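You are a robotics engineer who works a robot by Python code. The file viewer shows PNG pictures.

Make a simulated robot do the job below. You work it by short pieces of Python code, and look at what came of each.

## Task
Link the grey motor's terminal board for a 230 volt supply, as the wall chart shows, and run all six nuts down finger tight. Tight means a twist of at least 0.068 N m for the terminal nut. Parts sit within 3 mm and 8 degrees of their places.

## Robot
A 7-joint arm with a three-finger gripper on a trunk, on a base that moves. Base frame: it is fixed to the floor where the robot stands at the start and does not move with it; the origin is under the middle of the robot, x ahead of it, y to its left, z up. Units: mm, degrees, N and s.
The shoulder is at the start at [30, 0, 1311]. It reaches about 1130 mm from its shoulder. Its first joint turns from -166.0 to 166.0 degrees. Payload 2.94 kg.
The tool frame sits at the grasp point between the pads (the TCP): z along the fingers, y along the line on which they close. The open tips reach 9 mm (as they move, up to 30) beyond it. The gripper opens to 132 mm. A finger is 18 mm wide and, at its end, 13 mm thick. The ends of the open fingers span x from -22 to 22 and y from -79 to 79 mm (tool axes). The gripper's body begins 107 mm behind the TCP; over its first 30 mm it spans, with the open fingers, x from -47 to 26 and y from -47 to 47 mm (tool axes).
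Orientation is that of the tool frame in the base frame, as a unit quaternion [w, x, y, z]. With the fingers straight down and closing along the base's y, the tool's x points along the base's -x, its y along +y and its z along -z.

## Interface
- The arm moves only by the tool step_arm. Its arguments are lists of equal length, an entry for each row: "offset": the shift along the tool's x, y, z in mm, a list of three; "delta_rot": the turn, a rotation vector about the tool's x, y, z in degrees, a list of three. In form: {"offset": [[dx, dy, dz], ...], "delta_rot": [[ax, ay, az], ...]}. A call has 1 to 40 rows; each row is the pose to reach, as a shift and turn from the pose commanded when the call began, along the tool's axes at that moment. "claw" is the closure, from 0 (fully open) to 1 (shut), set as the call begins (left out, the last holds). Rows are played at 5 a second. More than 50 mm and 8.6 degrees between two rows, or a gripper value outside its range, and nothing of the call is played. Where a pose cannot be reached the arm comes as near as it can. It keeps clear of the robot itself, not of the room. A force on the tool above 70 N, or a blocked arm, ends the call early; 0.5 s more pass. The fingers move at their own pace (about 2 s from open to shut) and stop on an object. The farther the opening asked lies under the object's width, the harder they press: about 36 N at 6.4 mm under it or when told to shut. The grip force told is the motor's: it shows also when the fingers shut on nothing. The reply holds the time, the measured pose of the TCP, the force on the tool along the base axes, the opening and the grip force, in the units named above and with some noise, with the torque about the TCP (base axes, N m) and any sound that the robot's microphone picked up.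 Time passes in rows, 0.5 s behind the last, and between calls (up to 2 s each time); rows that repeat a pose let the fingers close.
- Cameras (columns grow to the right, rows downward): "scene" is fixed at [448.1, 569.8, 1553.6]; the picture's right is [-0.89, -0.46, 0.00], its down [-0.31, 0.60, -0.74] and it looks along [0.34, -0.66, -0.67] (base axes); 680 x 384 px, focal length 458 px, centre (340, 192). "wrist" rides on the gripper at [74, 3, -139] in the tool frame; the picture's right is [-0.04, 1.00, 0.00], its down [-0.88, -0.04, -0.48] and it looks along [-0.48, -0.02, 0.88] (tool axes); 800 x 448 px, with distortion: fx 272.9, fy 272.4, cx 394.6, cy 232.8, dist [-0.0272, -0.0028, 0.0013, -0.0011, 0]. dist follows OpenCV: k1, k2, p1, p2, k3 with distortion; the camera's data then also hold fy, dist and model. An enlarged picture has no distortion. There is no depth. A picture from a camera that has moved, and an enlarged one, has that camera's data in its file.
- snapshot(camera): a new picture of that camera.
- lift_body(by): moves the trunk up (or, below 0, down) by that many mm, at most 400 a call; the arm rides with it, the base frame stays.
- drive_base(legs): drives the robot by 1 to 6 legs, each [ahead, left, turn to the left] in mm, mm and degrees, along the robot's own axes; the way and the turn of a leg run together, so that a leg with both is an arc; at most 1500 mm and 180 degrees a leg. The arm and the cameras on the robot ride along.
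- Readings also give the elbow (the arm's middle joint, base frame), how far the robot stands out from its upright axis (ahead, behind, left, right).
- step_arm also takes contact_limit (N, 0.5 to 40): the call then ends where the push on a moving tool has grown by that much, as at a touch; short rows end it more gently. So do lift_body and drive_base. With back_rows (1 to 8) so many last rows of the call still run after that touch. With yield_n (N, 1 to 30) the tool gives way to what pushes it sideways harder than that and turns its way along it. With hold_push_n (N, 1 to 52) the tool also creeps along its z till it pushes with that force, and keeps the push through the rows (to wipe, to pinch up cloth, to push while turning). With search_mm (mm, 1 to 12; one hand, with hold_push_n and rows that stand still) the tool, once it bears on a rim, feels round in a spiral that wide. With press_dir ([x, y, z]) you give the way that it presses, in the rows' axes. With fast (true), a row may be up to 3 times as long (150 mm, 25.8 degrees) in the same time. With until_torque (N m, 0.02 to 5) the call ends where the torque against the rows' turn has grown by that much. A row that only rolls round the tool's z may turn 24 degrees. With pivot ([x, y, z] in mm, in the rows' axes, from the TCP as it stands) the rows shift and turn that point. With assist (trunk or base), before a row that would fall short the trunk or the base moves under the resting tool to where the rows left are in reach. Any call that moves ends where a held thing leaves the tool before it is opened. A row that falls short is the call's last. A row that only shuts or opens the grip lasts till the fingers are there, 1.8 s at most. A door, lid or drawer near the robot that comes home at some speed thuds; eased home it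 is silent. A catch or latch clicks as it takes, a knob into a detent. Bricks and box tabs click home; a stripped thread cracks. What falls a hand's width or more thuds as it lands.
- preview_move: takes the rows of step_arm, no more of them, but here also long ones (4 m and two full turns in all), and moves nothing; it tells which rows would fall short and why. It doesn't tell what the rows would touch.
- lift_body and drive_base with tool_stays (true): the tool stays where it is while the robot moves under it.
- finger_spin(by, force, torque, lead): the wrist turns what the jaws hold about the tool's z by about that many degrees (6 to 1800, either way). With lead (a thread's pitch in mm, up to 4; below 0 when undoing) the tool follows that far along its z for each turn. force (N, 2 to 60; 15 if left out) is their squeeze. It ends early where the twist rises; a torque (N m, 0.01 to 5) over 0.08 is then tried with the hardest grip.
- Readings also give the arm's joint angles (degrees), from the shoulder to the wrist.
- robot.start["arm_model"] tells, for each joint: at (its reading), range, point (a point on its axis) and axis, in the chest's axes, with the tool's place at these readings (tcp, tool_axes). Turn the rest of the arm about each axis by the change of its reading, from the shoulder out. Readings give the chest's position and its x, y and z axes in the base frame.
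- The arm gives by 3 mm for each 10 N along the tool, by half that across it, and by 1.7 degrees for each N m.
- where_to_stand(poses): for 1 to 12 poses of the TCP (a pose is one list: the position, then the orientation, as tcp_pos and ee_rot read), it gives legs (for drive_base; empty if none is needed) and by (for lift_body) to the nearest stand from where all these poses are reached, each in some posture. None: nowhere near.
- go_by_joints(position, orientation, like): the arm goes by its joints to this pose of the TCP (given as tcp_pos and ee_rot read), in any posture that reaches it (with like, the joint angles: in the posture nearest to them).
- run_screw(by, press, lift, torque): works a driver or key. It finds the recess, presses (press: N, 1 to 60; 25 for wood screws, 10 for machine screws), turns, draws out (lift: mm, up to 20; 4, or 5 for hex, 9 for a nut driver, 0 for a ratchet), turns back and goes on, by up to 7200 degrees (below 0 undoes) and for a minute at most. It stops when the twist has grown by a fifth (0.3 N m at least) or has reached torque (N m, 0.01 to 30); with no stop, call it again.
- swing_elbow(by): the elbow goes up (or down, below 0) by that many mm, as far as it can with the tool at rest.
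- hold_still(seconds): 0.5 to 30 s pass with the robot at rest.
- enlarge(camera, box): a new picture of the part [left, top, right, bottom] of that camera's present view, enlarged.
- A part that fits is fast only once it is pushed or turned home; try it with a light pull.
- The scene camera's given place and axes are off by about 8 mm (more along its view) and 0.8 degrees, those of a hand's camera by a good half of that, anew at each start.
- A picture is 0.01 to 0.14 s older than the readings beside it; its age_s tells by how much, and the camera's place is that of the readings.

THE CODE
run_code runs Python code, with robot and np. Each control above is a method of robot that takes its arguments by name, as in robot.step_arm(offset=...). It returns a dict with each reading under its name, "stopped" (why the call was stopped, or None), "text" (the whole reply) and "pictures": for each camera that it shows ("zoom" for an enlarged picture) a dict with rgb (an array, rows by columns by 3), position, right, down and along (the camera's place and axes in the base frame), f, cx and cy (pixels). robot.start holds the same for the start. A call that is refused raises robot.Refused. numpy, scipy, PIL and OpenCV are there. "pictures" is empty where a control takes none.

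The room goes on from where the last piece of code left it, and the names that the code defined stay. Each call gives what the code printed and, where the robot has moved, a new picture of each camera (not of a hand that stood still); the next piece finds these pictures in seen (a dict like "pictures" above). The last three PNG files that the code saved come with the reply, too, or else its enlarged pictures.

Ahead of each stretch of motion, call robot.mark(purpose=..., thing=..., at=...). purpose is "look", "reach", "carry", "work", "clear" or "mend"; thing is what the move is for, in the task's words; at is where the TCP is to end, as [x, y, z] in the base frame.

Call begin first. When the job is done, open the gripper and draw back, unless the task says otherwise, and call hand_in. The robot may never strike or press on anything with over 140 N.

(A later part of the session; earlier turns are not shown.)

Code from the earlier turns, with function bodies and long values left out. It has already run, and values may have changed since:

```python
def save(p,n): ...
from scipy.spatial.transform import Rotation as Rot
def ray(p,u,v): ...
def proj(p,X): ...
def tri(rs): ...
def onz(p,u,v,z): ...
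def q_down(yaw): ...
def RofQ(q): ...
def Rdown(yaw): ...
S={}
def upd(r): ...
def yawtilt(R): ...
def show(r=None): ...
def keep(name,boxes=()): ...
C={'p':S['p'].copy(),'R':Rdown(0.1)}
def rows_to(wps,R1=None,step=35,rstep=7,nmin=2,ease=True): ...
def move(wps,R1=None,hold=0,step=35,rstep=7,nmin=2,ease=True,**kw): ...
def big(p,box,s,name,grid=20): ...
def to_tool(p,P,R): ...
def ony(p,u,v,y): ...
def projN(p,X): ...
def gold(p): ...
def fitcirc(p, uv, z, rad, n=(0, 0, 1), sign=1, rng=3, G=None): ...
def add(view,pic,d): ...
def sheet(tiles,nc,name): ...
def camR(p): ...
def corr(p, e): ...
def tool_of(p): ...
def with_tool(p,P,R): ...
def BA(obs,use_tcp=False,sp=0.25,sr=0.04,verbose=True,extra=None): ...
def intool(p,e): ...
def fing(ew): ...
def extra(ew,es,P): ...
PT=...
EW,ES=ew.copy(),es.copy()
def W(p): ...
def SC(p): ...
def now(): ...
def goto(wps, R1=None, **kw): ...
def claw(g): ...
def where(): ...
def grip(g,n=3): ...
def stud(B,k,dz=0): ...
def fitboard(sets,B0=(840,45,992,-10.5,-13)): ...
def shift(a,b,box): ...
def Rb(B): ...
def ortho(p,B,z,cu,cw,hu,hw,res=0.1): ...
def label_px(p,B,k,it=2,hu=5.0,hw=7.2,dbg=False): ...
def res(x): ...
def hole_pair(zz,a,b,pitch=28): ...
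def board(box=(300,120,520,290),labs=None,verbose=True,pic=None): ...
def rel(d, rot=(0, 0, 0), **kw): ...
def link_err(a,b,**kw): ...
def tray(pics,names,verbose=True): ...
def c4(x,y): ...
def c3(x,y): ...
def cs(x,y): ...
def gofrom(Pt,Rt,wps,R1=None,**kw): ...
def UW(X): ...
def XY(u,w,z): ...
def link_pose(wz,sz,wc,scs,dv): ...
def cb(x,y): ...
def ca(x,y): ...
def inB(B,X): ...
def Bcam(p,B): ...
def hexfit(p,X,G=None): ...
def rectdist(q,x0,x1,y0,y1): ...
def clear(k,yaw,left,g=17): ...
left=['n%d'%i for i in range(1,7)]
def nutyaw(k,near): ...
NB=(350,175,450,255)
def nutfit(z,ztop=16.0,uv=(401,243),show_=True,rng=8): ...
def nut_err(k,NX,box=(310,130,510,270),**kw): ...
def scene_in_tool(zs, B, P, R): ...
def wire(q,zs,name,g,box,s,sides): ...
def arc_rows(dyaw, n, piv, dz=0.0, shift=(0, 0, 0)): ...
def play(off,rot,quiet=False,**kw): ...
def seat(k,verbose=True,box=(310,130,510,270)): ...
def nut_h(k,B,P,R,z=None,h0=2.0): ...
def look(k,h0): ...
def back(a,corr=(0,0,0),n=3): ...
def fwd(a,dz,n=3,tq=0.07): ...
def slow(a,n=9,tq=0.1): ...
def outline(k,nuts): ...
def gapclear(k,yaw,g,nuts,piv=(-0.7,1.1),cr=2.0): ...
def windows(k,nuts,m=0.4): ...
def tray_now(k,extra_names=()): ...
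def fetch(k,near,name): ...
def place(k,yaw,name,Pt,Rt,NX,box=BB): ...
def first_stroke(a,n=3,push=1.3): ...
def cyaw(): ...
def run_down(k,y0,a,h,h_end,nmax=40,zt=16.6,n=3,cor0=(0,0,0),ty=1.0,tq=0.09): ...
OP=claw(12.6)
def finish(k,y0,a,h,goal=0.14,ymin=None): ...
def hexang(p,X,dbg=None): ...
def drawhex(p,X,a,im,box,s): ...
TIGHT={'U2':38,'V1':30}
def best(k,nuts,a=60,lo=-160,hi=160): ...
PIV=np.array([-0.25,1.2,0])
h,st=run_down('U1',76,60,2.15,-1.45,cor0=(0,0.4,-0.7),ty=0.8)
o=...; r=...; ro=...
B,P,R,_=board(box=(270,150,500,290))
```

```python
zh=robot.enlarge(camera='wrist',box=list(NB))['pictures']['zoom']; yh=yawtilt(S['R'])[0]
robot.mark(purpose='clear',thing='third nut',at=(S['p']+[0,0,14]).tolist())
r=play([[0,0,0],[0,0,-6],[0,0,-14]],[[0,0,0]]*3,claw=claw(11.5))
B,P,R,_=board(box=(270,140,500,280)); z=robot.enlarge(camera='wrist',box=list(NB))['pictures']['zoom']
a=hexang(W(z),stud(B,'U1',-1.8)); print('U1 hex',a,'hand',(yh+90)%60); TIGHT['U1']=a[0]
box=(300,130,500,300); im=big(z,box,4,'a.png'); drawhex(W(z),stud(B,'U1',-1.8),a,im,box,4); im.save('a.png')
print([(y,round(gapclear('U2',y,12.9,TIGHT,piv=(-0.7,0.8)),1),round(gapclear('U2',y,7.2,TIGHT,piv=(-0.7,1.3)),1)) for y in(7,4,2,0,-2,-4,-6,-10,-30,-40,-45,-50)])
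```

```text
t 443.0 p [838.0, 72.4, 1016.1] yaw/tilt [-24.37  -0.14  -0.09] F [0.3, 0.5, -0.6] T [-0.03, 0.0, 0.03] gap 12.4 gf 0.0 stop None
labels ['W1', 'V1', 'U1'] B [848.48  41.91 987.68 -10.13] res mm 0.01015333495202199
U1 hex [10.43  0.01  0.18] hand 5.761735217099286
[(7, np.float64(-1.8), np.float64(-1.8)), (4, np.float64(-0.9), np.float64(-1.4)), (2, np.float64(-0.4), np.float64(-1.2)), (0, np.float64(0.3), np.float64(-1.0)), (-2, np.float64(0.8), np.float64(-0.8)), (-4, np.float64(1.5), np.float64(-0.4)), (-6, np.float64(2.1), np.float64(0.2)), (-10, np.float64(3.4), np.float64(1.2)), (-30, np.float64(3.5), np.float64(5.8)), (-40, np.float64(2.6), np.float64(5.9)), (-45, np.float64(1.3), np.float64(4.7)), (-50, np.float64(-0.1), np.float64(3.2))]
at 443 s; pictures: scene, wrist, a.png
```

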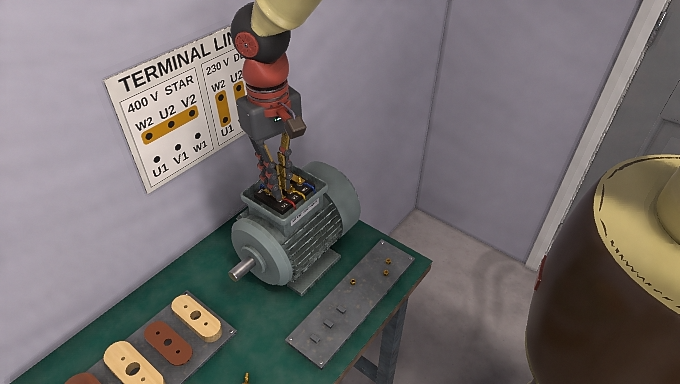

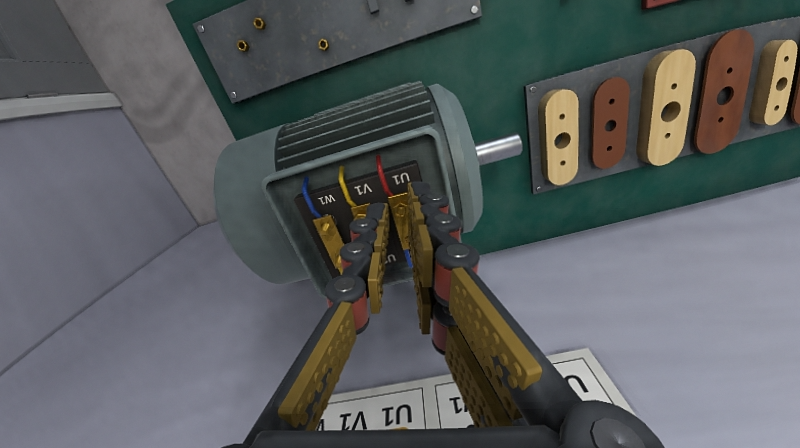

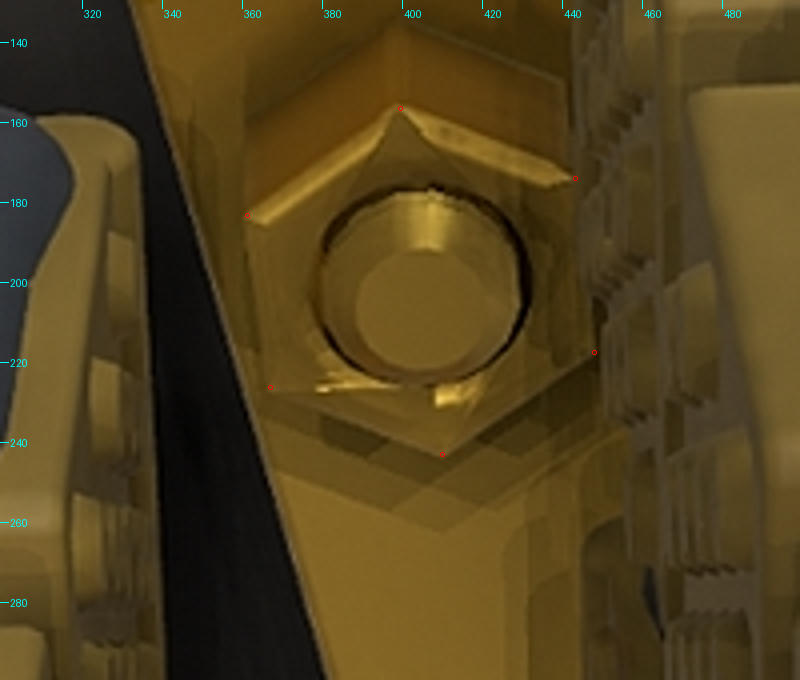

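```python
Rg=Rdown(-8); tgt=stud(B,'U2')-Rg.apply([-0.7,0.8,27.5])
robot.mark(purpose='mend',thing='first nut',at=(tgt-[0,0,12.5]).tolist())
r=gofrom(P,R,[tgt],Rg,step=20,hold=1,claw=claw(14))
BB=(290,115,510,265)
s,R=seat('U2',box=BB); print(s,yawtilt(R))
assert np.hypot(s[0]+0.7,s[1]-0.8)<3
dd=np.array([s[0]+0.7,s[1]-0.8,0])
r=move([C['p']+C['R'].apply(dd+[0,0,3]),C['p']+C['R'].apply(dd+[0,0,s[2]-15.0])],step=3.5,contact_limit=4)
s,h,R,z=look('U2',-1.7); print(s,h)
```

```text
t 444.7 p [860.6, 40.8, 1015.8] yaw/tilt [-8.26  0.    0.  ] F [-0.3, -0.9, 0.3] T [-0.02, -0.01, 0.01] gap 14.4 gf 0.1 stop None
labels ['W1', 'V1', 'U1'] B [847.62  43.35 989.14 -10.19] res mm 0.01861600659180082
[-0.49  0.77 27.79] (np.float64(-8.158815464823997), np.float64(0.14381021411402833), np.float64(0.006676040594578052))
t 446.2 p [861.2, 40.8, 1002.7] yaw/tilt [-8.26  0.    0.  ] F [0.3, -0.5, 0.5] T [0.02, 0.03, 0.02] gap 14.4 gf 0.1 stop None
[-0.36  0.21 14.99] -1.7018865031303303
at 446 s; pictures: scene, wrist, 689_zoom.png, 691_zoom.png, 692_zoom.png
```

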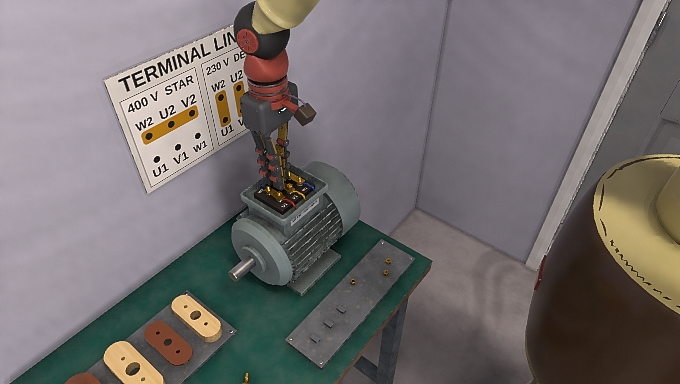

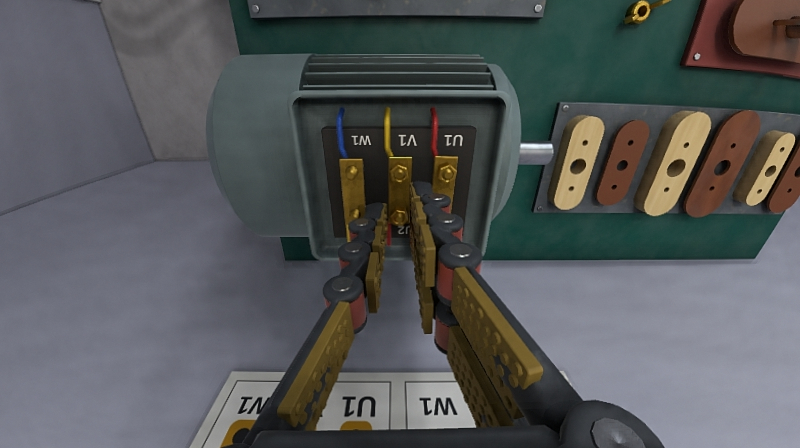

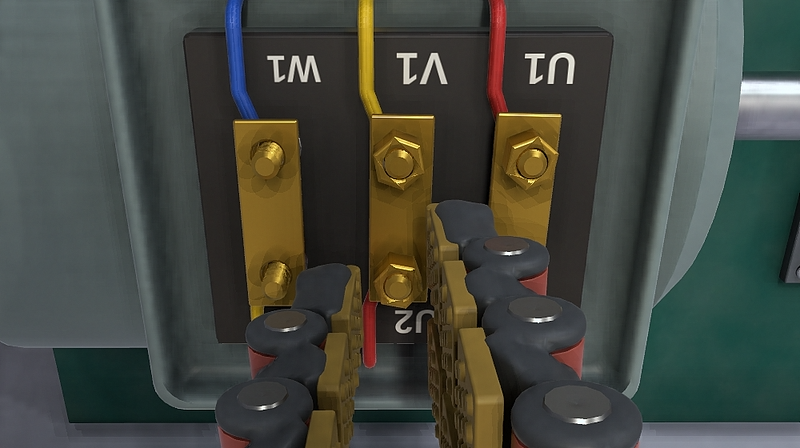

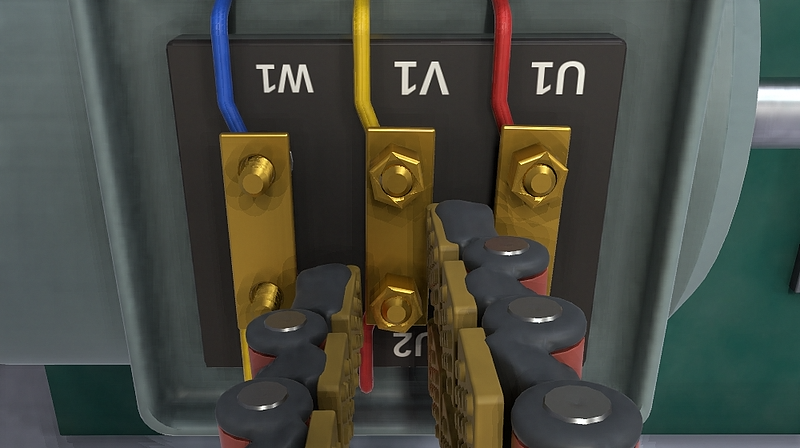

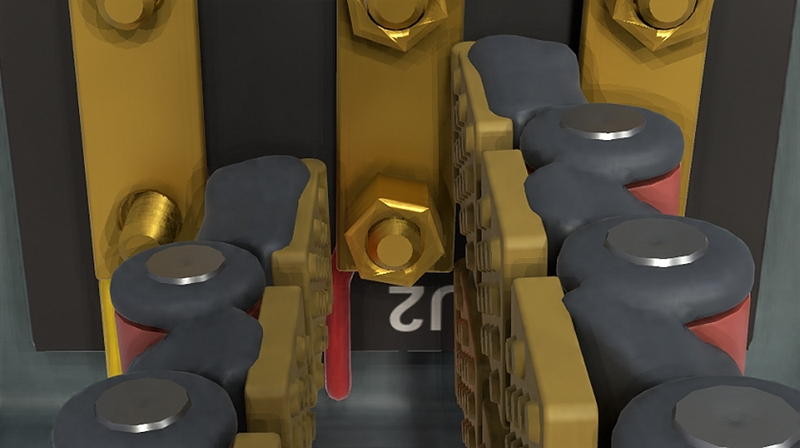

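```python
a0=hexang(W(z),stud(board(box=BB,verbose=False)[0],'U2',-1.7)); print('U2 hex before',a0)
o,ro=arc_rows(15,3,PIV,shift=(0.2,-0.6,0))
r=play([[0,0,0]]+o,[[0,0,0]]+ro,claw=claw(2.0),until_torque=0.25); T=[r['wrist_torque'][2]]
while not r['stopped'] and yawtilt(S['R'])[0]>-40 and not(len(T)>=3 and np.mean(T[-3:])>=0.135):
    o,ro=arc_rows(7,2,PIV); r=play(o,ro,until_torque=0.25); T.append(r['wrist_torque'][2])
print(T); z=robot.enlarge(camera='wrist',box=list(NB))
```

```text
U2 hex before [38.24  0.02  0.11]
t 448.3 p [860.1, 41.5, 1002.8] yaw/tilt [-22.73   0.04  -0.36] F [-1.6, -2.6, 0.0] T [-0.07, -0.01, 0.13] gap 8.3 gf 35.9 stop None
t 448.9 p [860.0, 41.5, 1002.8] yaw/tilt [-29.91  -0.03  -0.11] F [-2.4, -1.9, -0.3] T [-0.09, 0.08, 0.16] gap 8.3 gf 36.0 stop None
t 449.6 p [859.8, 41.5, 1002.7] yaw/tilt [-36.72   0.11  -0.04] F [-1.4, -2.7, -0.2] T [-0.1, 0.07, 0.18] gap 8.3 gf 35.9 stop None
[0.13, 0.16, 0.18]
at 450 s; pictures: scene, wrist, 694_zoom.png, 698_zoom.png
```

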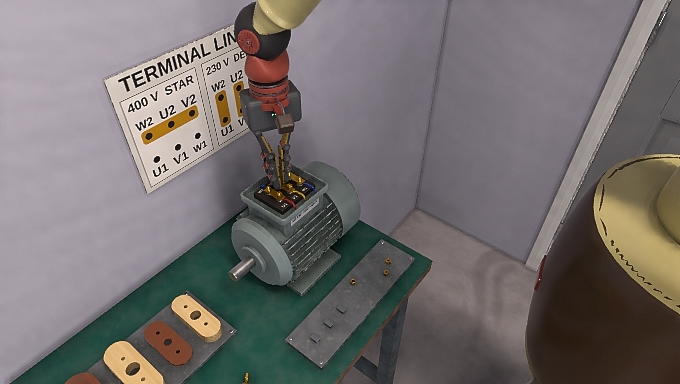

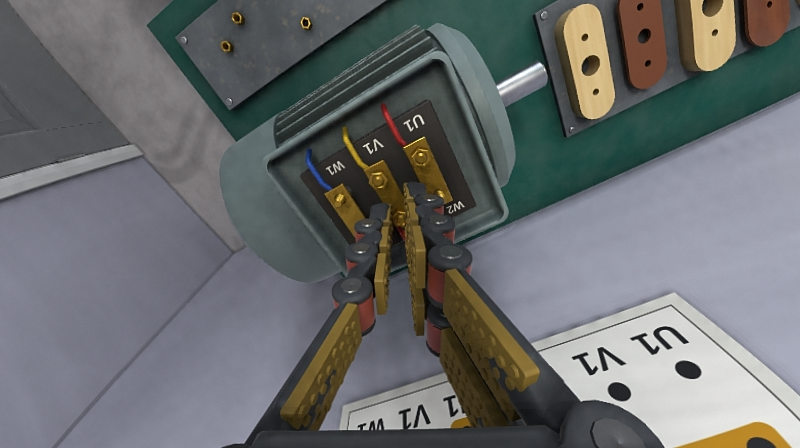

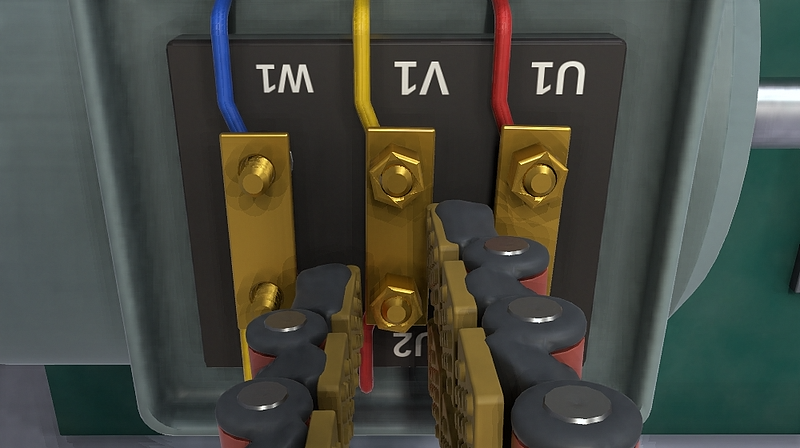

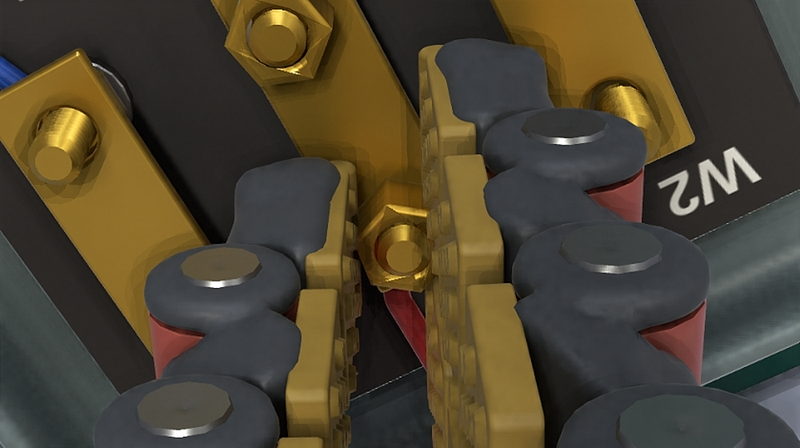

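```python
def leave(k,name,box=BB,g=11.8):
    robot.mark(purpose='clear',thing=name,at=(S['p']+[0,0,30]).tolist())
    r=play([[0,0,0],[0,0,-8],[0,0,-19],[0,0,-30]],[[0,0,0]]*4,claw=claw(g))
    B,P,R,_=board(box=box); z=robot.enlarge(camera='wrist',box=[350,160,450,240])['pictures']['zoom']
    a=hexang(W(z),stud(B,k,-1.8)); TIGHT[k]=a[0]; print(k,'hex',a,'h %.2f'%nut_h(k,B,P,R,z=z,h0=-1.8)[0])
leave('U2','first nut')
b,ys,c=best('W2',TIGHT); print(b); print({int(y):round(float(x),1) for y,x in zip(ys[::5],c[::5]) if x>0 and y<20})
Pt,Rt,NX=fetch('n4',-18,'fourth nut')
d=place('W2',-39,'fourth nut',Pt,Rt,NX,box=(270,105,500,265))
z=robot.enlarge(camera='wrist',box=list(NB))['pictures']['zoom']; nutfit(z,NX[2])
```

```text
t 451.2 p [858.8, 40.6, 1033.0] yaw/tilt [-37.34   0.18  -0.18] F [-0.2, 0.2, 0.6] T [-0.03, -0.02, 0.03] gap 11.9 gf 0.1 stop None
labels ['W1', 'V1'] B [847.19  43.11 988.53 -10.19] res mm 0.004155607361009477
U2 hex [10.31  0.05  0.09] h -1.82
[(np.float64(1.07), 1.79, -9), (np.float64(0.97), 1.79, -10), (np.float64(0.85), 1.79, -8)]
{-110: 0.6, -105: 1.1, -100: 1.6, -95: 2.2, -90: 2.0, -85: 1.6, -80: 1.1, -75: 0.5, -70: 1.0, -65: 2.2, -60: 3.6, -55: 5.1, -50: 4.0, -45: 2.6, -40: 1.6, -35: 1.3, -30: 1.6, -25: 1.9, -20: 2.4, -15: 2.3, -10: 1.2, -5: 0.3}
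yaw -17.833362413966842 clear 38.10982245371454
t 454.2 p [693.1, 50.8, 822.7] yaw/tilt [-17.61  -0.32   0.17] F [0.1, 0.1, 0.4] T [-0.02, -0.03, 0.02] gap 17.1 gf 0.0 stop None
['n1', 'n2', 'n4', 's1', 's2', 's3', 's4'] corr [-0.28 -0.52 -0.05] res [1.1 0.3 0.7 1.5 1.4 1.1 1.6] nut in tool [ 0.06 -0.87 37.5 ]
t 455.6 p [690.9, 49.1, 800.4] yaw/tilt [-17.72   0.23  -0.04] F [0.6, 0.6, 0.2] T [0.01, 0.0, -0.02] gap 17.1 gf 0.0 stop None
['n1', 'n2', 'n4', 's1', 's2', 's3', 's4'] corr [0.03 0.82 0.12] res [0.5 0.6 0.5 2.6 2.6 1.  0.9] nut in tool [-0.48  0.96 16.38]
t 457.1 p [691.2, 48.8, 800.8] yaw/tilt [-17.95  -0.04  -0.23] F [0.0, 0.5, 1.7] T [-0.01, 0.02, 0.02] gap 7.2 gf 25.2 stop None
nut hole [-0.57  1.22 16.38] r 3.34
t 460.5 p [865.5, 67.3, 1021.2] yaw/tilt [-39.26  -0.03   0.25] F [0.7, 0.5, -0.3] T [0.03, 0.01, 0.01] gap 7.2 gf 25.2 stop None
nut hole [-0.55  1.2  16.38] r 3.29
labels ['W1', 'V1', 'U1'] B [848.65  44.2  987.07 -10.15] res mm 0.005545286558764353
W2 in tool [ 0.14  1.8  32.5 ] delta (z: gap under nut) [0.71 0.58 8.12] tilt [-39.26  -0.17   0.26]
t 461.2 p [864.6, 68.0, 1014.3] yaw/tilt [-39.37   0.03  -0.25] F [0.8, -0.3, -0.6] T [-0.02, 0.0, 0.05] gap 7.2 gf 25.0 stop None
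labels ['W1', 'V1', 'U1'] B [847.24  42.26 988.68 -10.21] res mm 0.006032838186058168
W2 in tool [-1.28  0.99 25.76] delta (z: gap under nut) [-0.71 -0.23  1.38] tilt [-39.36   0.03  -0.3 ]
t 462.8 p [865.0, 68.9, 1007.6] yaw/tilt [-39.37   0.07  -0.15] F [-0.7, 3.3, 1.8] T [0.05, -0.02, -0.01] gap 7.2 gf 25.5 stop None
labels ['W1', 'V1', 'U1'] B [847.67  42.76 988.14 -10.14] res mm 0.01397610089903719
W2 in tool [-0.94  1.17 19.39] delta (z: gap under nut) [-0.37 -0.06 -4.99] tilt [-39.25   0.05  -0.15]
nut hole [-0.47  1.24 16.38] r 3.26
at 463 s; pictures: scene, wrist, a.png
```

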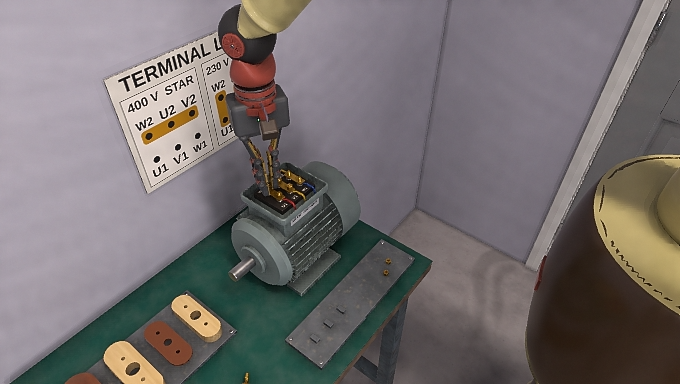

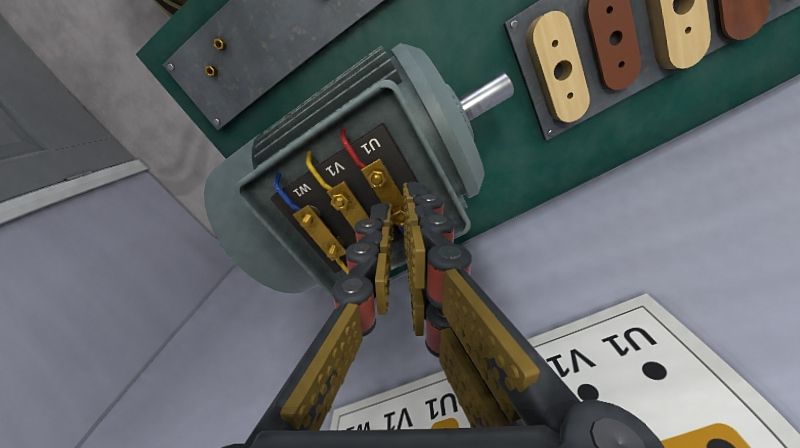

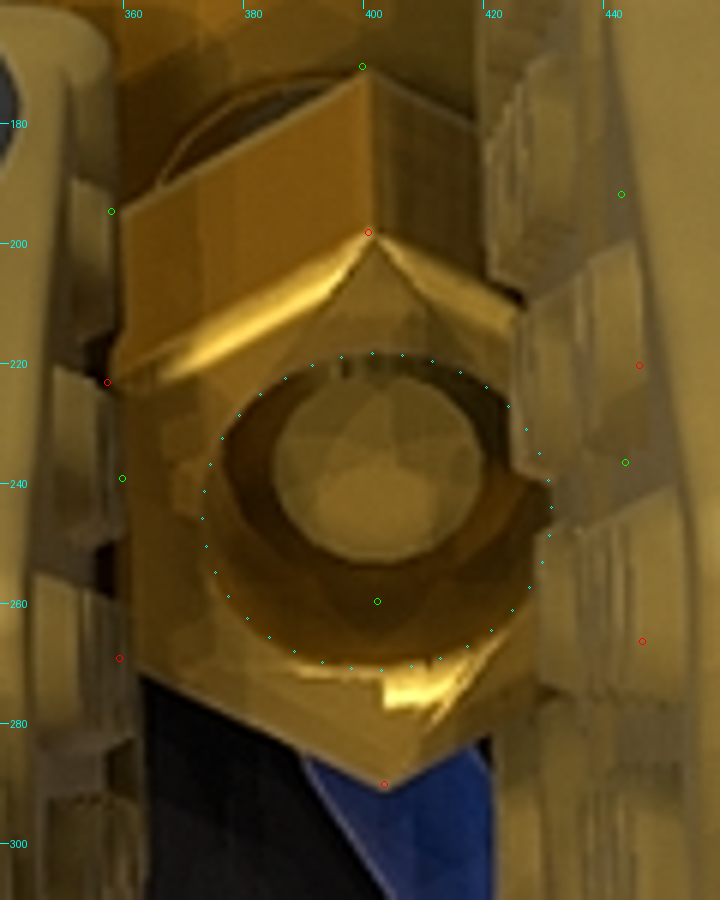

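```python
def back(a,corr=(0,0,0),n=3):
    n=max(n,int(np.ceil(a/22)))
    o,ro=arc_rows(-a,n,PIV,shift=Rot.from_euler('z',-a,degrees=True).apply(corr))
    return play([[0,0,0]]+o,[[0,0,0]]+ro,claw=OP,quiet=True)
def finish2(k,y0,a,h,ymin,goal=0.125):
    for i in range(4):
        o,ro=arc_rows(a,5,PIV,dz=a/360)
        r=play([[0,0,0]]+o,[[0,0,0]]+ro,claw=claw(2.0),until_torque=0.24); T=[r['wrist_torque'][2]]
        if r['stopped']: return 'stopped'
        if T[0]>=0.06:
            while yawtilt(S['R'])[0]-7>ymin:
                o,ro=arc_rows(7,2,PIV); r=play(o,ro,until_torque=0.24); T.append(r['wrist_torque'][2])
                if r['stopped']: return 'stopped'
                if len(T)>=3 and np.mean(T[-3:])>=goal: print(T); return 'tight'
        back(y0-yawtilt(S['R'])[0],(0,0.2,0)); s,h,R,z=look(k,h-0.15); print('h %.2f'%h,s)
    return 'not yet'
robot.mark(purpose='work',thing='fourth nut',at=(S['p']-[0,0,4]).tolist())
BB=(270,105,500,255)
o,ro=arc_rows(30.7,3,PIV,dz=0.7,shift=C['R'].inv().apply([-0.1,0.4,0])); r=play(o,ro,until_torque=0.08)
assert r['stopped'] is None
h,st=run_down('W2',-10,60,2.2,-1.42,cor0=(0,0.3,-0.7),ty=0.8); print(h,st,S['r']['time_s'])
```

```text
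t 463.8 p [864.5, 69.3, 1007.5] yaw/tilt [-69.8    0.07   0.09] F [-3.0, 2.3, 4.6] T [0.03, 0.1, -0.04] gap 7.2 gf 24.9 stop None
0 open 12.3 1.0 s [-0.43  1.43 18.38] h 2.07 yaw -9.9 | gap 7.0 24.9 [-2.4, -0.8, 0.6] 0.0 
1 open 13.0 1.0 s [-0.37  0.6  17.91] h 1.99 yaw -9.4 | gap 7.2 24.5 [-2.9, -0.9, 0.4] -0.01 
2 open 12.5 0.9 s [-0.38  1.09 17.96] h 1.86 yaw -9.8 | gap 7.6 24.1 [-2.6, -1.3, 0.6] 0.01 
3 open 12.9 0.5 s [-0.54  0.38 17.55] h 1.56 yaw -9.5 | gap 7.3 25.2 [-2.1, -3.0, 0.2] -0.01 
4 open 12.8 1.3 s [-0.96  1.06 18.66] h 1.53 yaw -9.6 | gap 7.0 24.5 [-3.1, -0.5, -0.1] 0.0 
5 open 13.0 0.6 s [-0.16  1.58 18.15] h 1.36 yaw -9.5 | gap 7.1 23.1 [-2.2, -1.3, 0.2] -0.01 
6 open 12.9 0.7 s [-1.18  0.04 17.9 ] h 1.13 yaw -9.4 | gap 7.2 24.0 [-0.8, -2.6, 1.1] -0.01 
7 open 12.7 0.2 s [-0.9   1.37 17.14] h 0.95 yaw -9.7 | gap 7.5 24.2 [-1.3, -0.3, 0.6] 0.0 
8 open 12.9 1.3 s [-0.85  0.79 17.8 ] h 0.81 yaw -9.4 | gap 7.1 23.5 [-1.4, -2.3, 0.8] 0.0 
9 open 13.0 0.4 s [-0.47  0.47 16.82] h 0.59 yaw -9.5 | gap 7.3 17.5 [-2.3, -1.2, -0.6] -0.01 
10 open 12.7 1.1 s [ 0.02  1.25 16.58] h 0.44 yaw -9.6 | gap 6.9 26.3 [-2.1, -2.2, 0.1] -0.01 
11 open 12.3 0.8 s [-0.64  1.63 16.84] h 0.31 yaw -9.8 | gap 6.9 24.9 [-1.7, -1.5, -1.1] 0.02 
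12 open 12.7 1.3 s [-0.52  0.29 16.83] h 0.18 yaw -9.6 | gap 7.4 23.3 [-0.9, -2.4, -0.4] 0.0 
13 open 12.8 1.2 s [-0.96  1.4  16.82] h -0.02 yaw -9.6 | gap 6.9 24.6 [-2.0, -2.2, -0.5] 0.03 
14 open 13.1 1.1 s [-0.84 -0.03 16.29] h -0.15 yaw -9.4 | gap 7.0 23.9 [-1.6, -2.1, -0.5] 0.03 
15 open 12.9 0.5 s [-0.6   0.41 15.96] h -0.40 yaw -9.6 | gap 7.2 23.6 [-1.6, -1.0, -0.1] -0.04 
16 open 12.8 0.5 s [-0.66  0.7  16.05] h -0.45 yaw -9.4 | gap 7.0 25.1 [-2.0, -1.1, 0.7] 0.02 
17 open 13.0 1.1 s [-0.32  1.08 15.14] h -0.62 yaw -9.6 | gap 7.3 24.6 [-2.7, -1.8, 0.3] -0.01 
18 open 12.3 0.2 s [-0.32  0.94 15.84] h -0.80 yaw -9.9 | gap 7.0 24.4 [-2.4, -0.6, 0.3] 0.04 
19 open 12.6 0.4 s [-0.28  0.75 14.94] h -1.10 yaw -9.8 | gap 7.1 24.7 [-2.2, -0.8, 0.5] -0.04 
20 open 12.3 0.5 s [-0.59  0.49 14.85] h -1.16 yaw -9.7 | gap 7.2 23.8 [-0.8, -1.8, 0.4] 0.0 
near seat: h -1.55 [-0.65  1.49 15.39]
-1.549007057880301 open 538.4
at 538 s; pictures: scene, wrist, a.png
```

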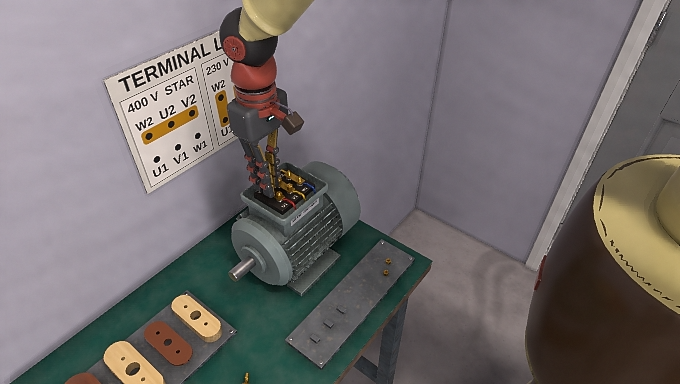

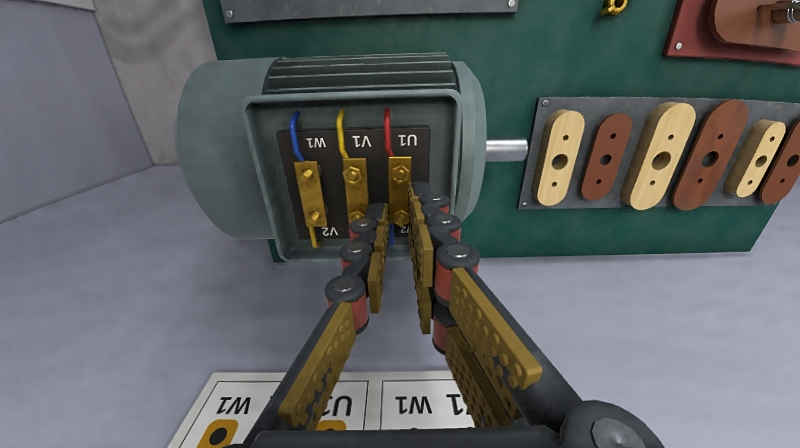

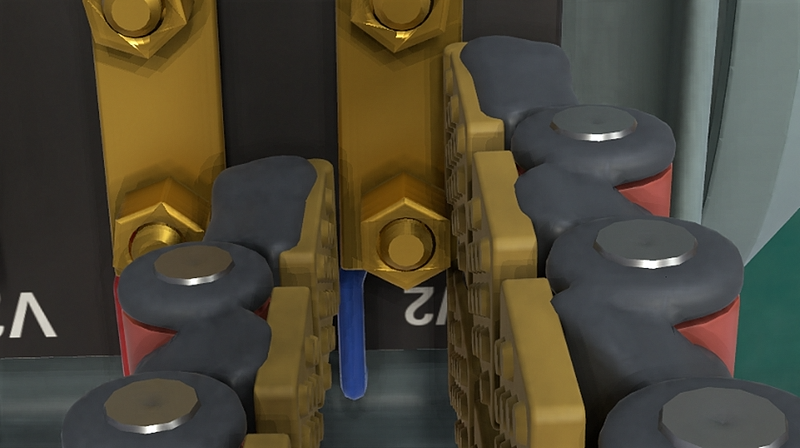

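```python
print([(y,round(gapclear('W2',y,7.2,TIGHT,piv=(-0.7,1.3)),1),round(gapclear('W2',y,11.8,TIGHT,piv=(-0.7,1.0)),1)) for y in range(-70,-111,-5)])
st=finish2('W2',-10,60,h,ymin=-99); print(st)
```

```text
[(-70, np.float64(2.6), np.float64(1.1)), (-75, np.float64(2.7), np.float64(0.8)), (-80, np.float64(3.4), np.float64(1.4)), (-85, np.float64(3.9), np.float64(1.9)), (-90, np.float64(4.2), np.float64(2.2)), (-95, np.float64(2.7), np.float64(2.4)), (-100, np.float64(1.6), np.float64(2.4)), (-105, np.float64(1.1), np.float64(1.4)), (-110, np.float64(0.6), np.float64(0.6))]
t 540.6 p [863.9, 68.9, 1001.7] yaw/tilt [-69.89  -0.04  -0.25] F [-2.9, -1.9, 0.6] T [0.01, 0.04, 0.0] gap 7.2 gf 36.2 stop None
h -1.55 [-0.72  0.04 15.14]
t 544.3 p [864.7, 68.0, 1003.0] yaw/tilt [-69.8    0.15  -0.38] F [-2.2, -2.2, 0.5] T [-0.07, 0.12, 0.07] gap 7.0 gf 35.5 stop None
t 545.2 p [864.6, 68.2, 1003.0] yaw/tilt [-76.93   0.2   -0.3 ] F [-2.3, -3.5, -0.1] T [-0.03, 0.12, 0.01] gap 7.0 gf 36.0 stop None
t 546.0 p [864.6, 68.4, 1003.0] yaw/tilt [-83.84   0.02  -0.32] F [-2.4, -0.7, -0.7] T [-0.08, 0.15, 0.05] gap 7.0 gf 36.1 stop None
t 546.8 p [865.2, 69.0, 1002.6] yaw/tilt [-91.05  -0.08  -0.4 ] F [-1.3, -3.1, -0.3] T [-0.01, 0.1, 0.06] gap 7.0 gf 36.2 stop None
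t 547.6 p [865.2, 69.1, 1002.6] yaw/tilt [-97.7   -0.02  -0.32] F [-3.1, -0.5, -0.4] T [0.02, 0.05, 0.05] gap 7.0 gf 35.6 stop None
h -1.74 [-0.23  0.86 14.58]
t 552.1 p [865.0, 69.6, 1003.4] yaw/tilt [-70.21   0.03  -0.16] F [-1.3, -2.4, -0.6] T [-0.01, 0.13, 0.13] gap 7.2 gf 35.6 stop None
t 552.9 p [865.0, 69.8, 1003.4] yaw/tilt [-77.09   0.04  -0.32] F [-1.5, -2.2, 0.1] T [0.07, 0.05, 0.15] gap 7.2 gf 36.1 stop None
t 553.8 p [865.0, 70.0, 1003.5] yaw/tilt [-84.25  -0.07  -0.25] F [-2.1, -3.8, 0.2] T [0.0, 0.03, 0.06] gap 7.2 gf 35.8 stop None
t 554.5 p [864.5, 69.5, 1002.7] yaw/tilt [-90.73   0.16  -0.49] F [-0.9, -1.9, 0.0] T [-0.07, 0.1, 0.12] gap 7.2 gf 35.6 stop None
t 555.2 p [864.5, 69.6, 1002.7] yaw/tilt [-98.11   0.23  -0.26] F [-3.1, 0.4, 0.2] T [0.01, 0.02, 0.21] gap 7.2 gf 35.9 stop None
[0.13, 0.15, 0.06, 0.12, 0.21]
tight
at 555 s; pictures: scene, wrist, 827_zoom.png, 834_zoom.png, 835_zoom.png
```

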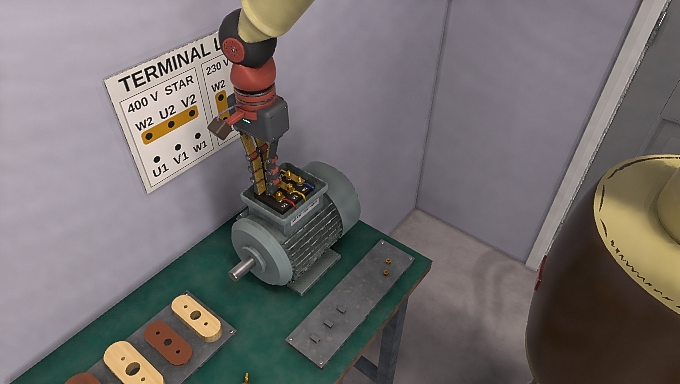

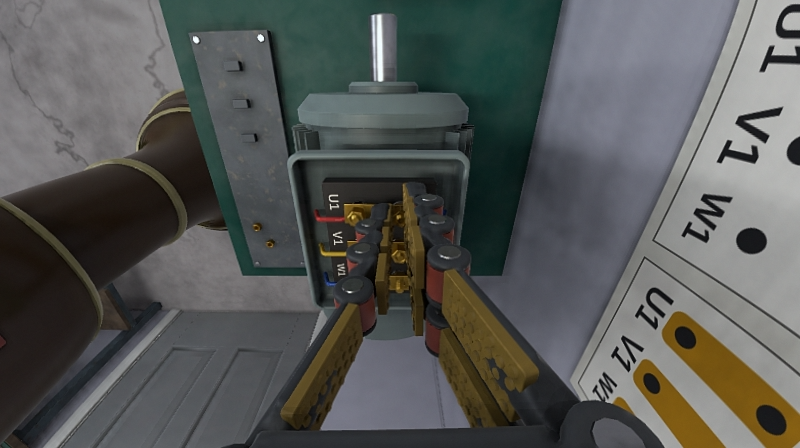

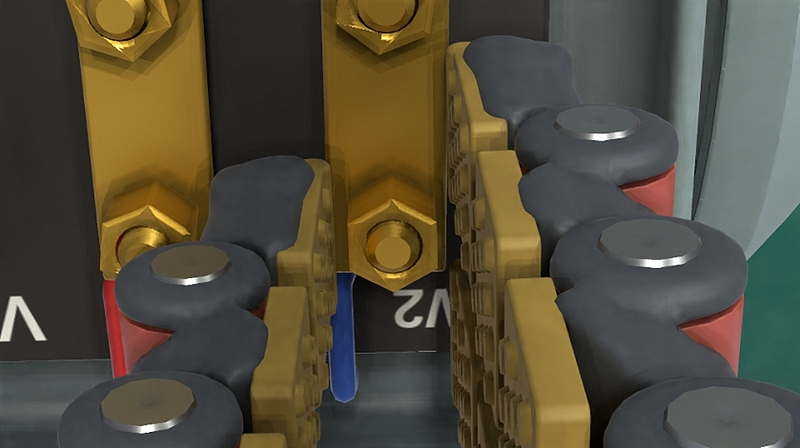

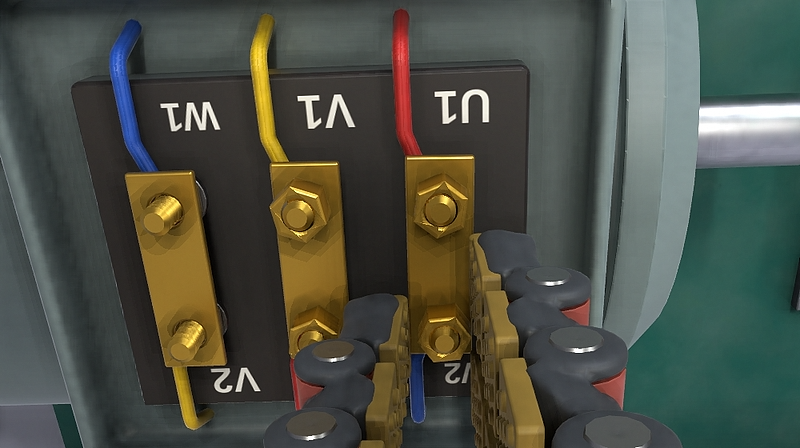

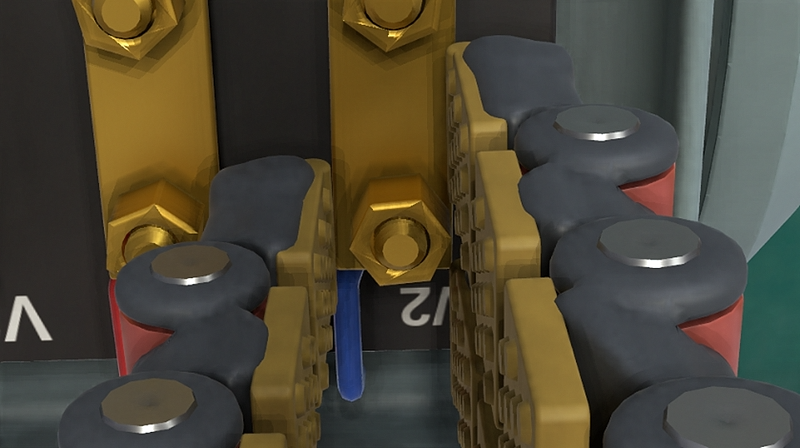

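```python
leave('W2','fourth nut',box=(280,140,500,290))
b,ys,c=best('V2',TIGHT,lo=-164); print(b); print({int(y):round(float(x),1) for y,x in zip(ys[::4],c[::4]) if x>0 and y<20})
y0=b[0][2]; assert b[0][0]>0.8 and -110<y0<-95
Pt,Rt,NX=fetch('n2',-60,'fifth nut')
d=place('V2',y0,'fifth nut',Pt,Rt,NX,box=(280,75,500,240))
z=robot.enlarge(camera='wrist',box=list(NB))['pictures']['zoom']; nutfit(z,NX[2]); print(S['r']['joint angles'])
```

```text
t 556.9 p [863.9, 70.2, 1033.3] yaw/tilt [-98.19   0.23  -0.26] F [-0.8, 0.1, 0.5] T [-0.01, 0.0, 0.01] gap 12.3 gf 0.1 stop None
labels ['V1', 'U1'] B [847.65  43.27 988.18 -10.2 ] res mm 0.00455805409072968
W2 hex [54.61  0.13  0.26] h -2.21
[(np.float64(1.44), 1.96, -102), (np.float64(1.38), 1.96, -103), (np.float64(1.27), 1.95, -104)]
{-164: 1.3, -160: 1.6, -156: 2.1, -152: 2.6, -148: 3.5, -144: 4.6, -140: 5.8, -136: 5.5, -132: 4.7, -128: 4.1, -124: 3.7, -120: 3.6, -116: 3.8, -112: 4.3, -108: 3.5, -104: 2.2, -100: 0.8, -36: 0.8, -32: 1.7, -28: 2.5, -24: 3.2, -20: 3.8, -16: 3.9, -12: 3.9, -8: 2.9, -4: 2.2, 0: 1.8, 4: 1.4, 8: 0.8, 12: 0.1}
yaw -60.21098047806441 clear 12.07001202728684
t 560.2 p [641.8, -3.6, 820.5] yaw/tilt [-60.26  -0.34   0.33] F [0.2, -0.8, 0.1] T [0.02, -0.01, -0.02] gap 17.1 gf 0.1 stop None
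['n2'] corr [ 0.38  0.8  -0.17] res [0.1] nut in tool [-0.75  0.24 38.72]
t 562.0 p [641.4, -3.4, 799.0] yaw/tilt [-60.41   0.2   -0.12] F [0.2, 0.3, -1.9] T [0.01, -0.03, 0.02] gap 17.1 gf 0.0 stop stopped in row 5: the force on the tool changed by as much as was asked; the commanded pose now lies on the row's line, as far along as the tool got
['n2'] corr [ 1.17 -0.67  0.47] res [0.1] nut in tool [-0.43  0.02 15.22]
Traceback (most recent call last):
  File "code88", line 4, in <module>
    Pt,Rt,NX=fetch('n2',-60,'fifth nut')
             ~~~~~^^^^^^^^^^^^^^^^^^^^^^
  File "code69", line 29, in fetch
    assert r['stopped'] is None and abs(q[0]+0.7)<1.5 and abs(q[1]-0.6)<2 and abs(q[2]-16.2)<1.3
           ^^^^^^^^^^^^^^^^^^^^^^^^^^^^^^^^^^^^^^^^^^^^^^^^^^^^^^^^^^^^^^^^^^^^^^^^^^^^^^^^^^^^^
AssertionError
at 562 s; pictures: scene, wrist, 844_zoom.png, 849_zoom.png, 852_zoom.png
```

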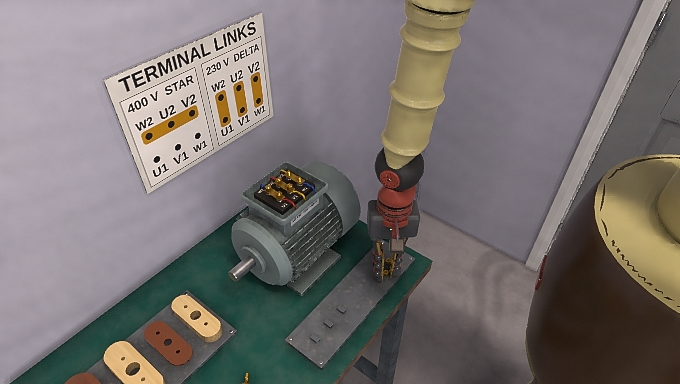

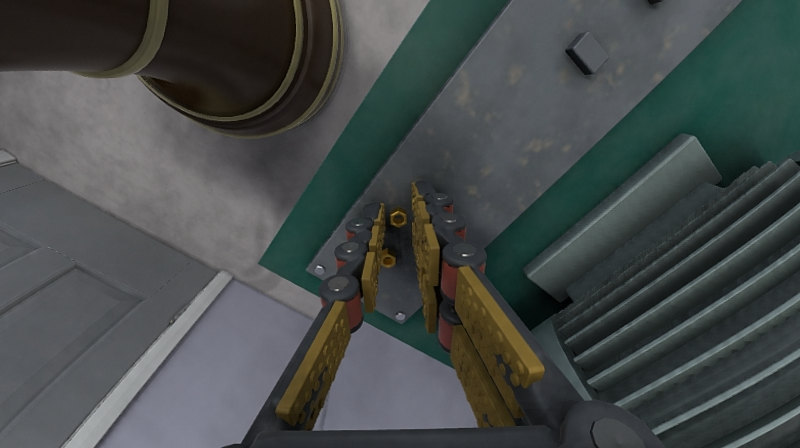

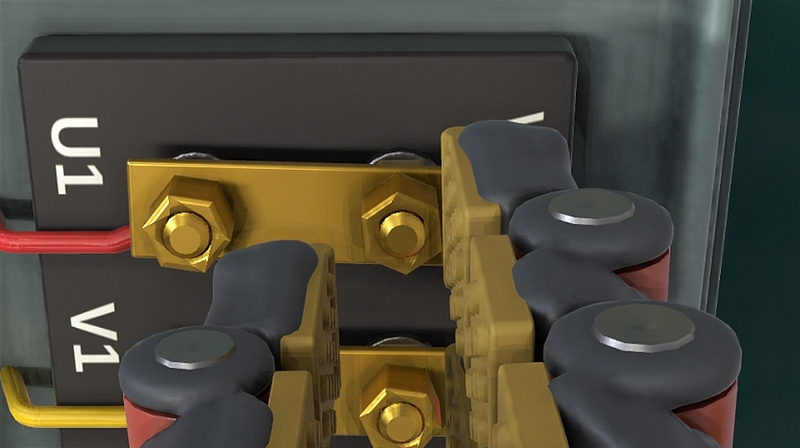

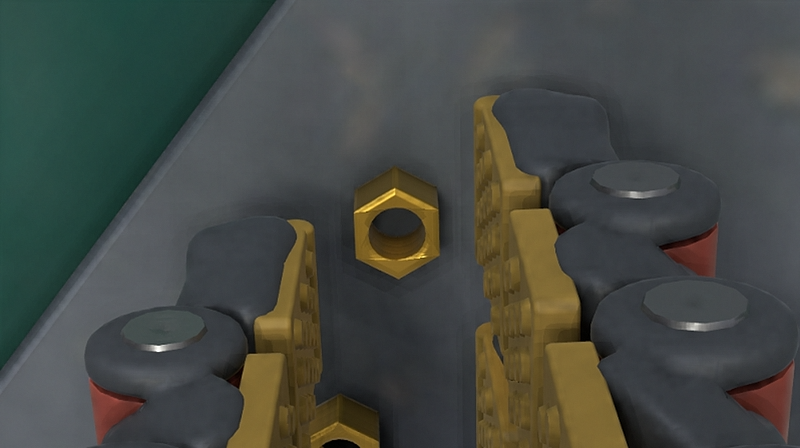

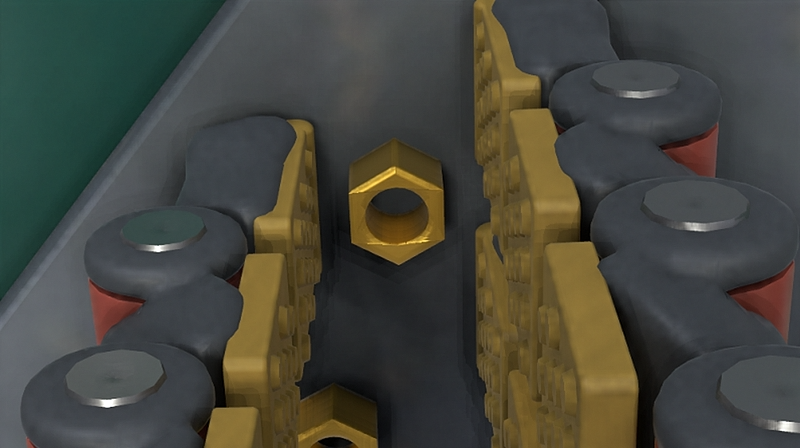

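```python
z=robot.enlarge(camera='wrist',box=[290,195,450,335])['pictures']['zoom']
Pt,Rt,dv=tray([z],['n1','n2','s1','s2']); q=Rt.inv().apply(PT['n2']-Pt); print(q)
dd=q-[-0.7,0.6,16.2]
if abs(dd[2])>0.6:
    r=rel(dd,hold=1)
    z=robot.enlarge(camera='wrist',box=[290,195,450,335])['pictures']['zoom']
    Pt,Rt,dv=tray([z],['n1','n2','s1','s2']); q=Rt.inv().apply(PT['n2']-Pt); print(q)
r=grip(3.5,2); z=robot.enlarge(camera='wrist',box=list(NB))['pictures']['zoom']
NX=nutfit(z,q[2],uv=projN(intool(z,EW),[-0.7,1.3,q[2]])[0])
```

```text
['n1', 'n2', 's1', 's2'] corr [ 1.16 -0.72  0.4 ] res [0.06 0.08 0.14 0.05] tool [642.16  -3.44 799.17] [-60.29   0.2    0.01]
[-0.39  0.05 15.15]
t 562.6 p [640.5, -2.8, 800.3] yaw/tilt [-60.41   0.35  -0.07] F [0.2, -0.4, 0.1] T [0.04, -0.01, 0.0] gap 17.1 gf 0.0 stop None
['n1', 'n2', 's1', 's2'] corr [-0.33  0.1  -0.86] res [0.06 0.09 0.13 0.1 ] tool [641.07  -3.68 799.5 ] [-60.36   0.28  -0.13]
[-0.68  1.11 15.49]
t 563.6 p [640.8, -2.7, 800.4] yaw/tilt [-60.41   0.2   -0.12] F [0.5, -0.9, 1.5] T [0.01, 0.0, 0.04] gap 7.6 gf 23.8 stop None
nut hole [-0.52  1.18 15.49] r 3.3
at 564 s; pictures: scene, wrist, a.png
```

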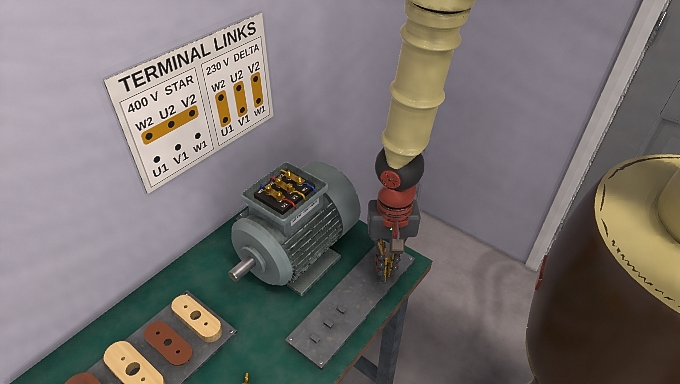

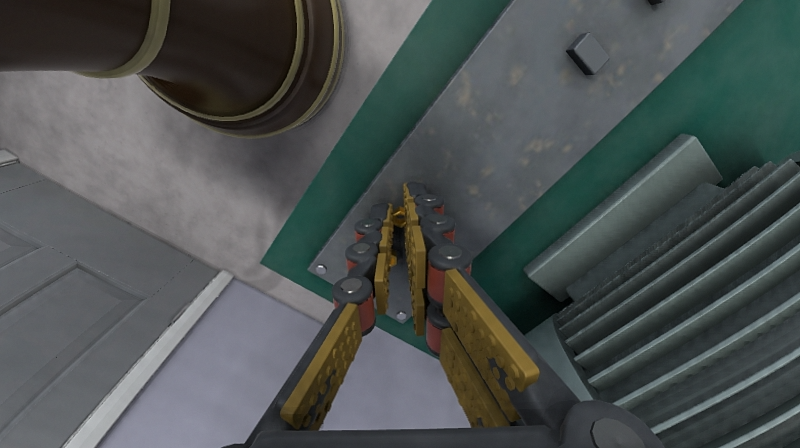

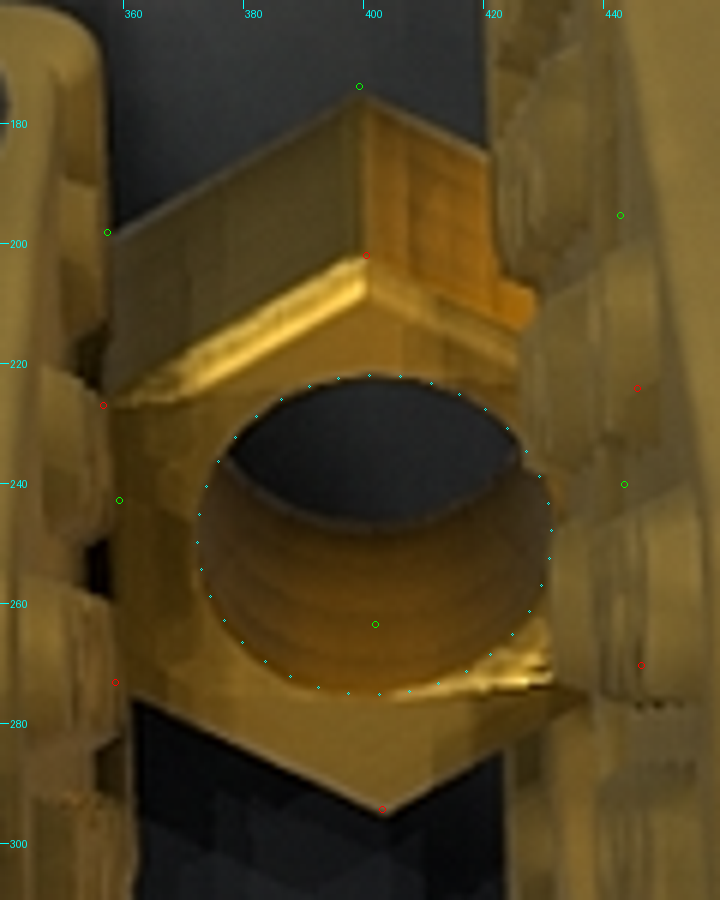

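```python
left.remove('n2')
d=place('V2',y0,'fifth nut',Pt,Rt,NX,box=(280,75,500,240))
z=robot.enlarge(camera='wrist',box=list(NB))['pictures']['zoom']; nutfit(z,NX[2]); print(S['r']['joint angles'])
```

```text
t 567.2 p [855.1, 13.7, 1020.2] yaw/tilt [-101.77    0.09    0.07] F [0.0, -0.8, 0.2] T [-0.01, 0.03, 0.03] gap 7.2 gf 26.6 stop None
nut hole [-0.59  1.24 15.49] r 3.31
labels ['W1', 'V1', 'U1', 'U2', 'W2'] B [847.37  42.61 987.13 -10.1 ] res mm 0.1104964733497042
V2 in tool [ 0.26  0.13 31.6 ] delta (z: gap under nut) [ 0.78 -1.05  8.11] tilt [-101.73    0.1     0.15]
t 568.2 p [855.6, 14.6, 1013.1] yaw/tilt [-102.18    0.      0.  ] F [-0.6, 0.3, 0.3] T [-0.01, 0.06, 0.0] gap 7.2 gf 26.7 stop None
labels ['W1', 'V1', 'U1', 'U2', 'W2'] B [846.27  43.58 987.93 -10.14] res mm 0.12122023355558614
V2 in tool [-0.44  0.86 25.25] delta (z: gap under nut) [ 0.08 -0.32  1.76] tilt [-102.27   -0.04    0.06]
t 569.8 p [854.5, 13.6, 1007.0] yaw/tilt [-102.18    0.09    0.07] F [1.5, 3.4, 3.3] T [0.13, 0.02, -0.03] gap 7.2 gf 26.9 stop None
labels ['W1', 'V1', 'U1', 'U2', 'W2'] B [845.89  43.54 988.23 -10.18] res mm 0.10615219490601696
V2 in tool [-1.    1.11 18.76] delta (z: gap under nut) [-0.47 -0.07 -4.73] tilt [-102.3     0.03    0.12]
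nut hole [-0.44  1.27 15.49] r 3.27
[-1.1, 33.9, 31.3, 74.2, 0.3, 40.2, 103.1]
at 570 s; pictures: scene, wrist, a.png
```

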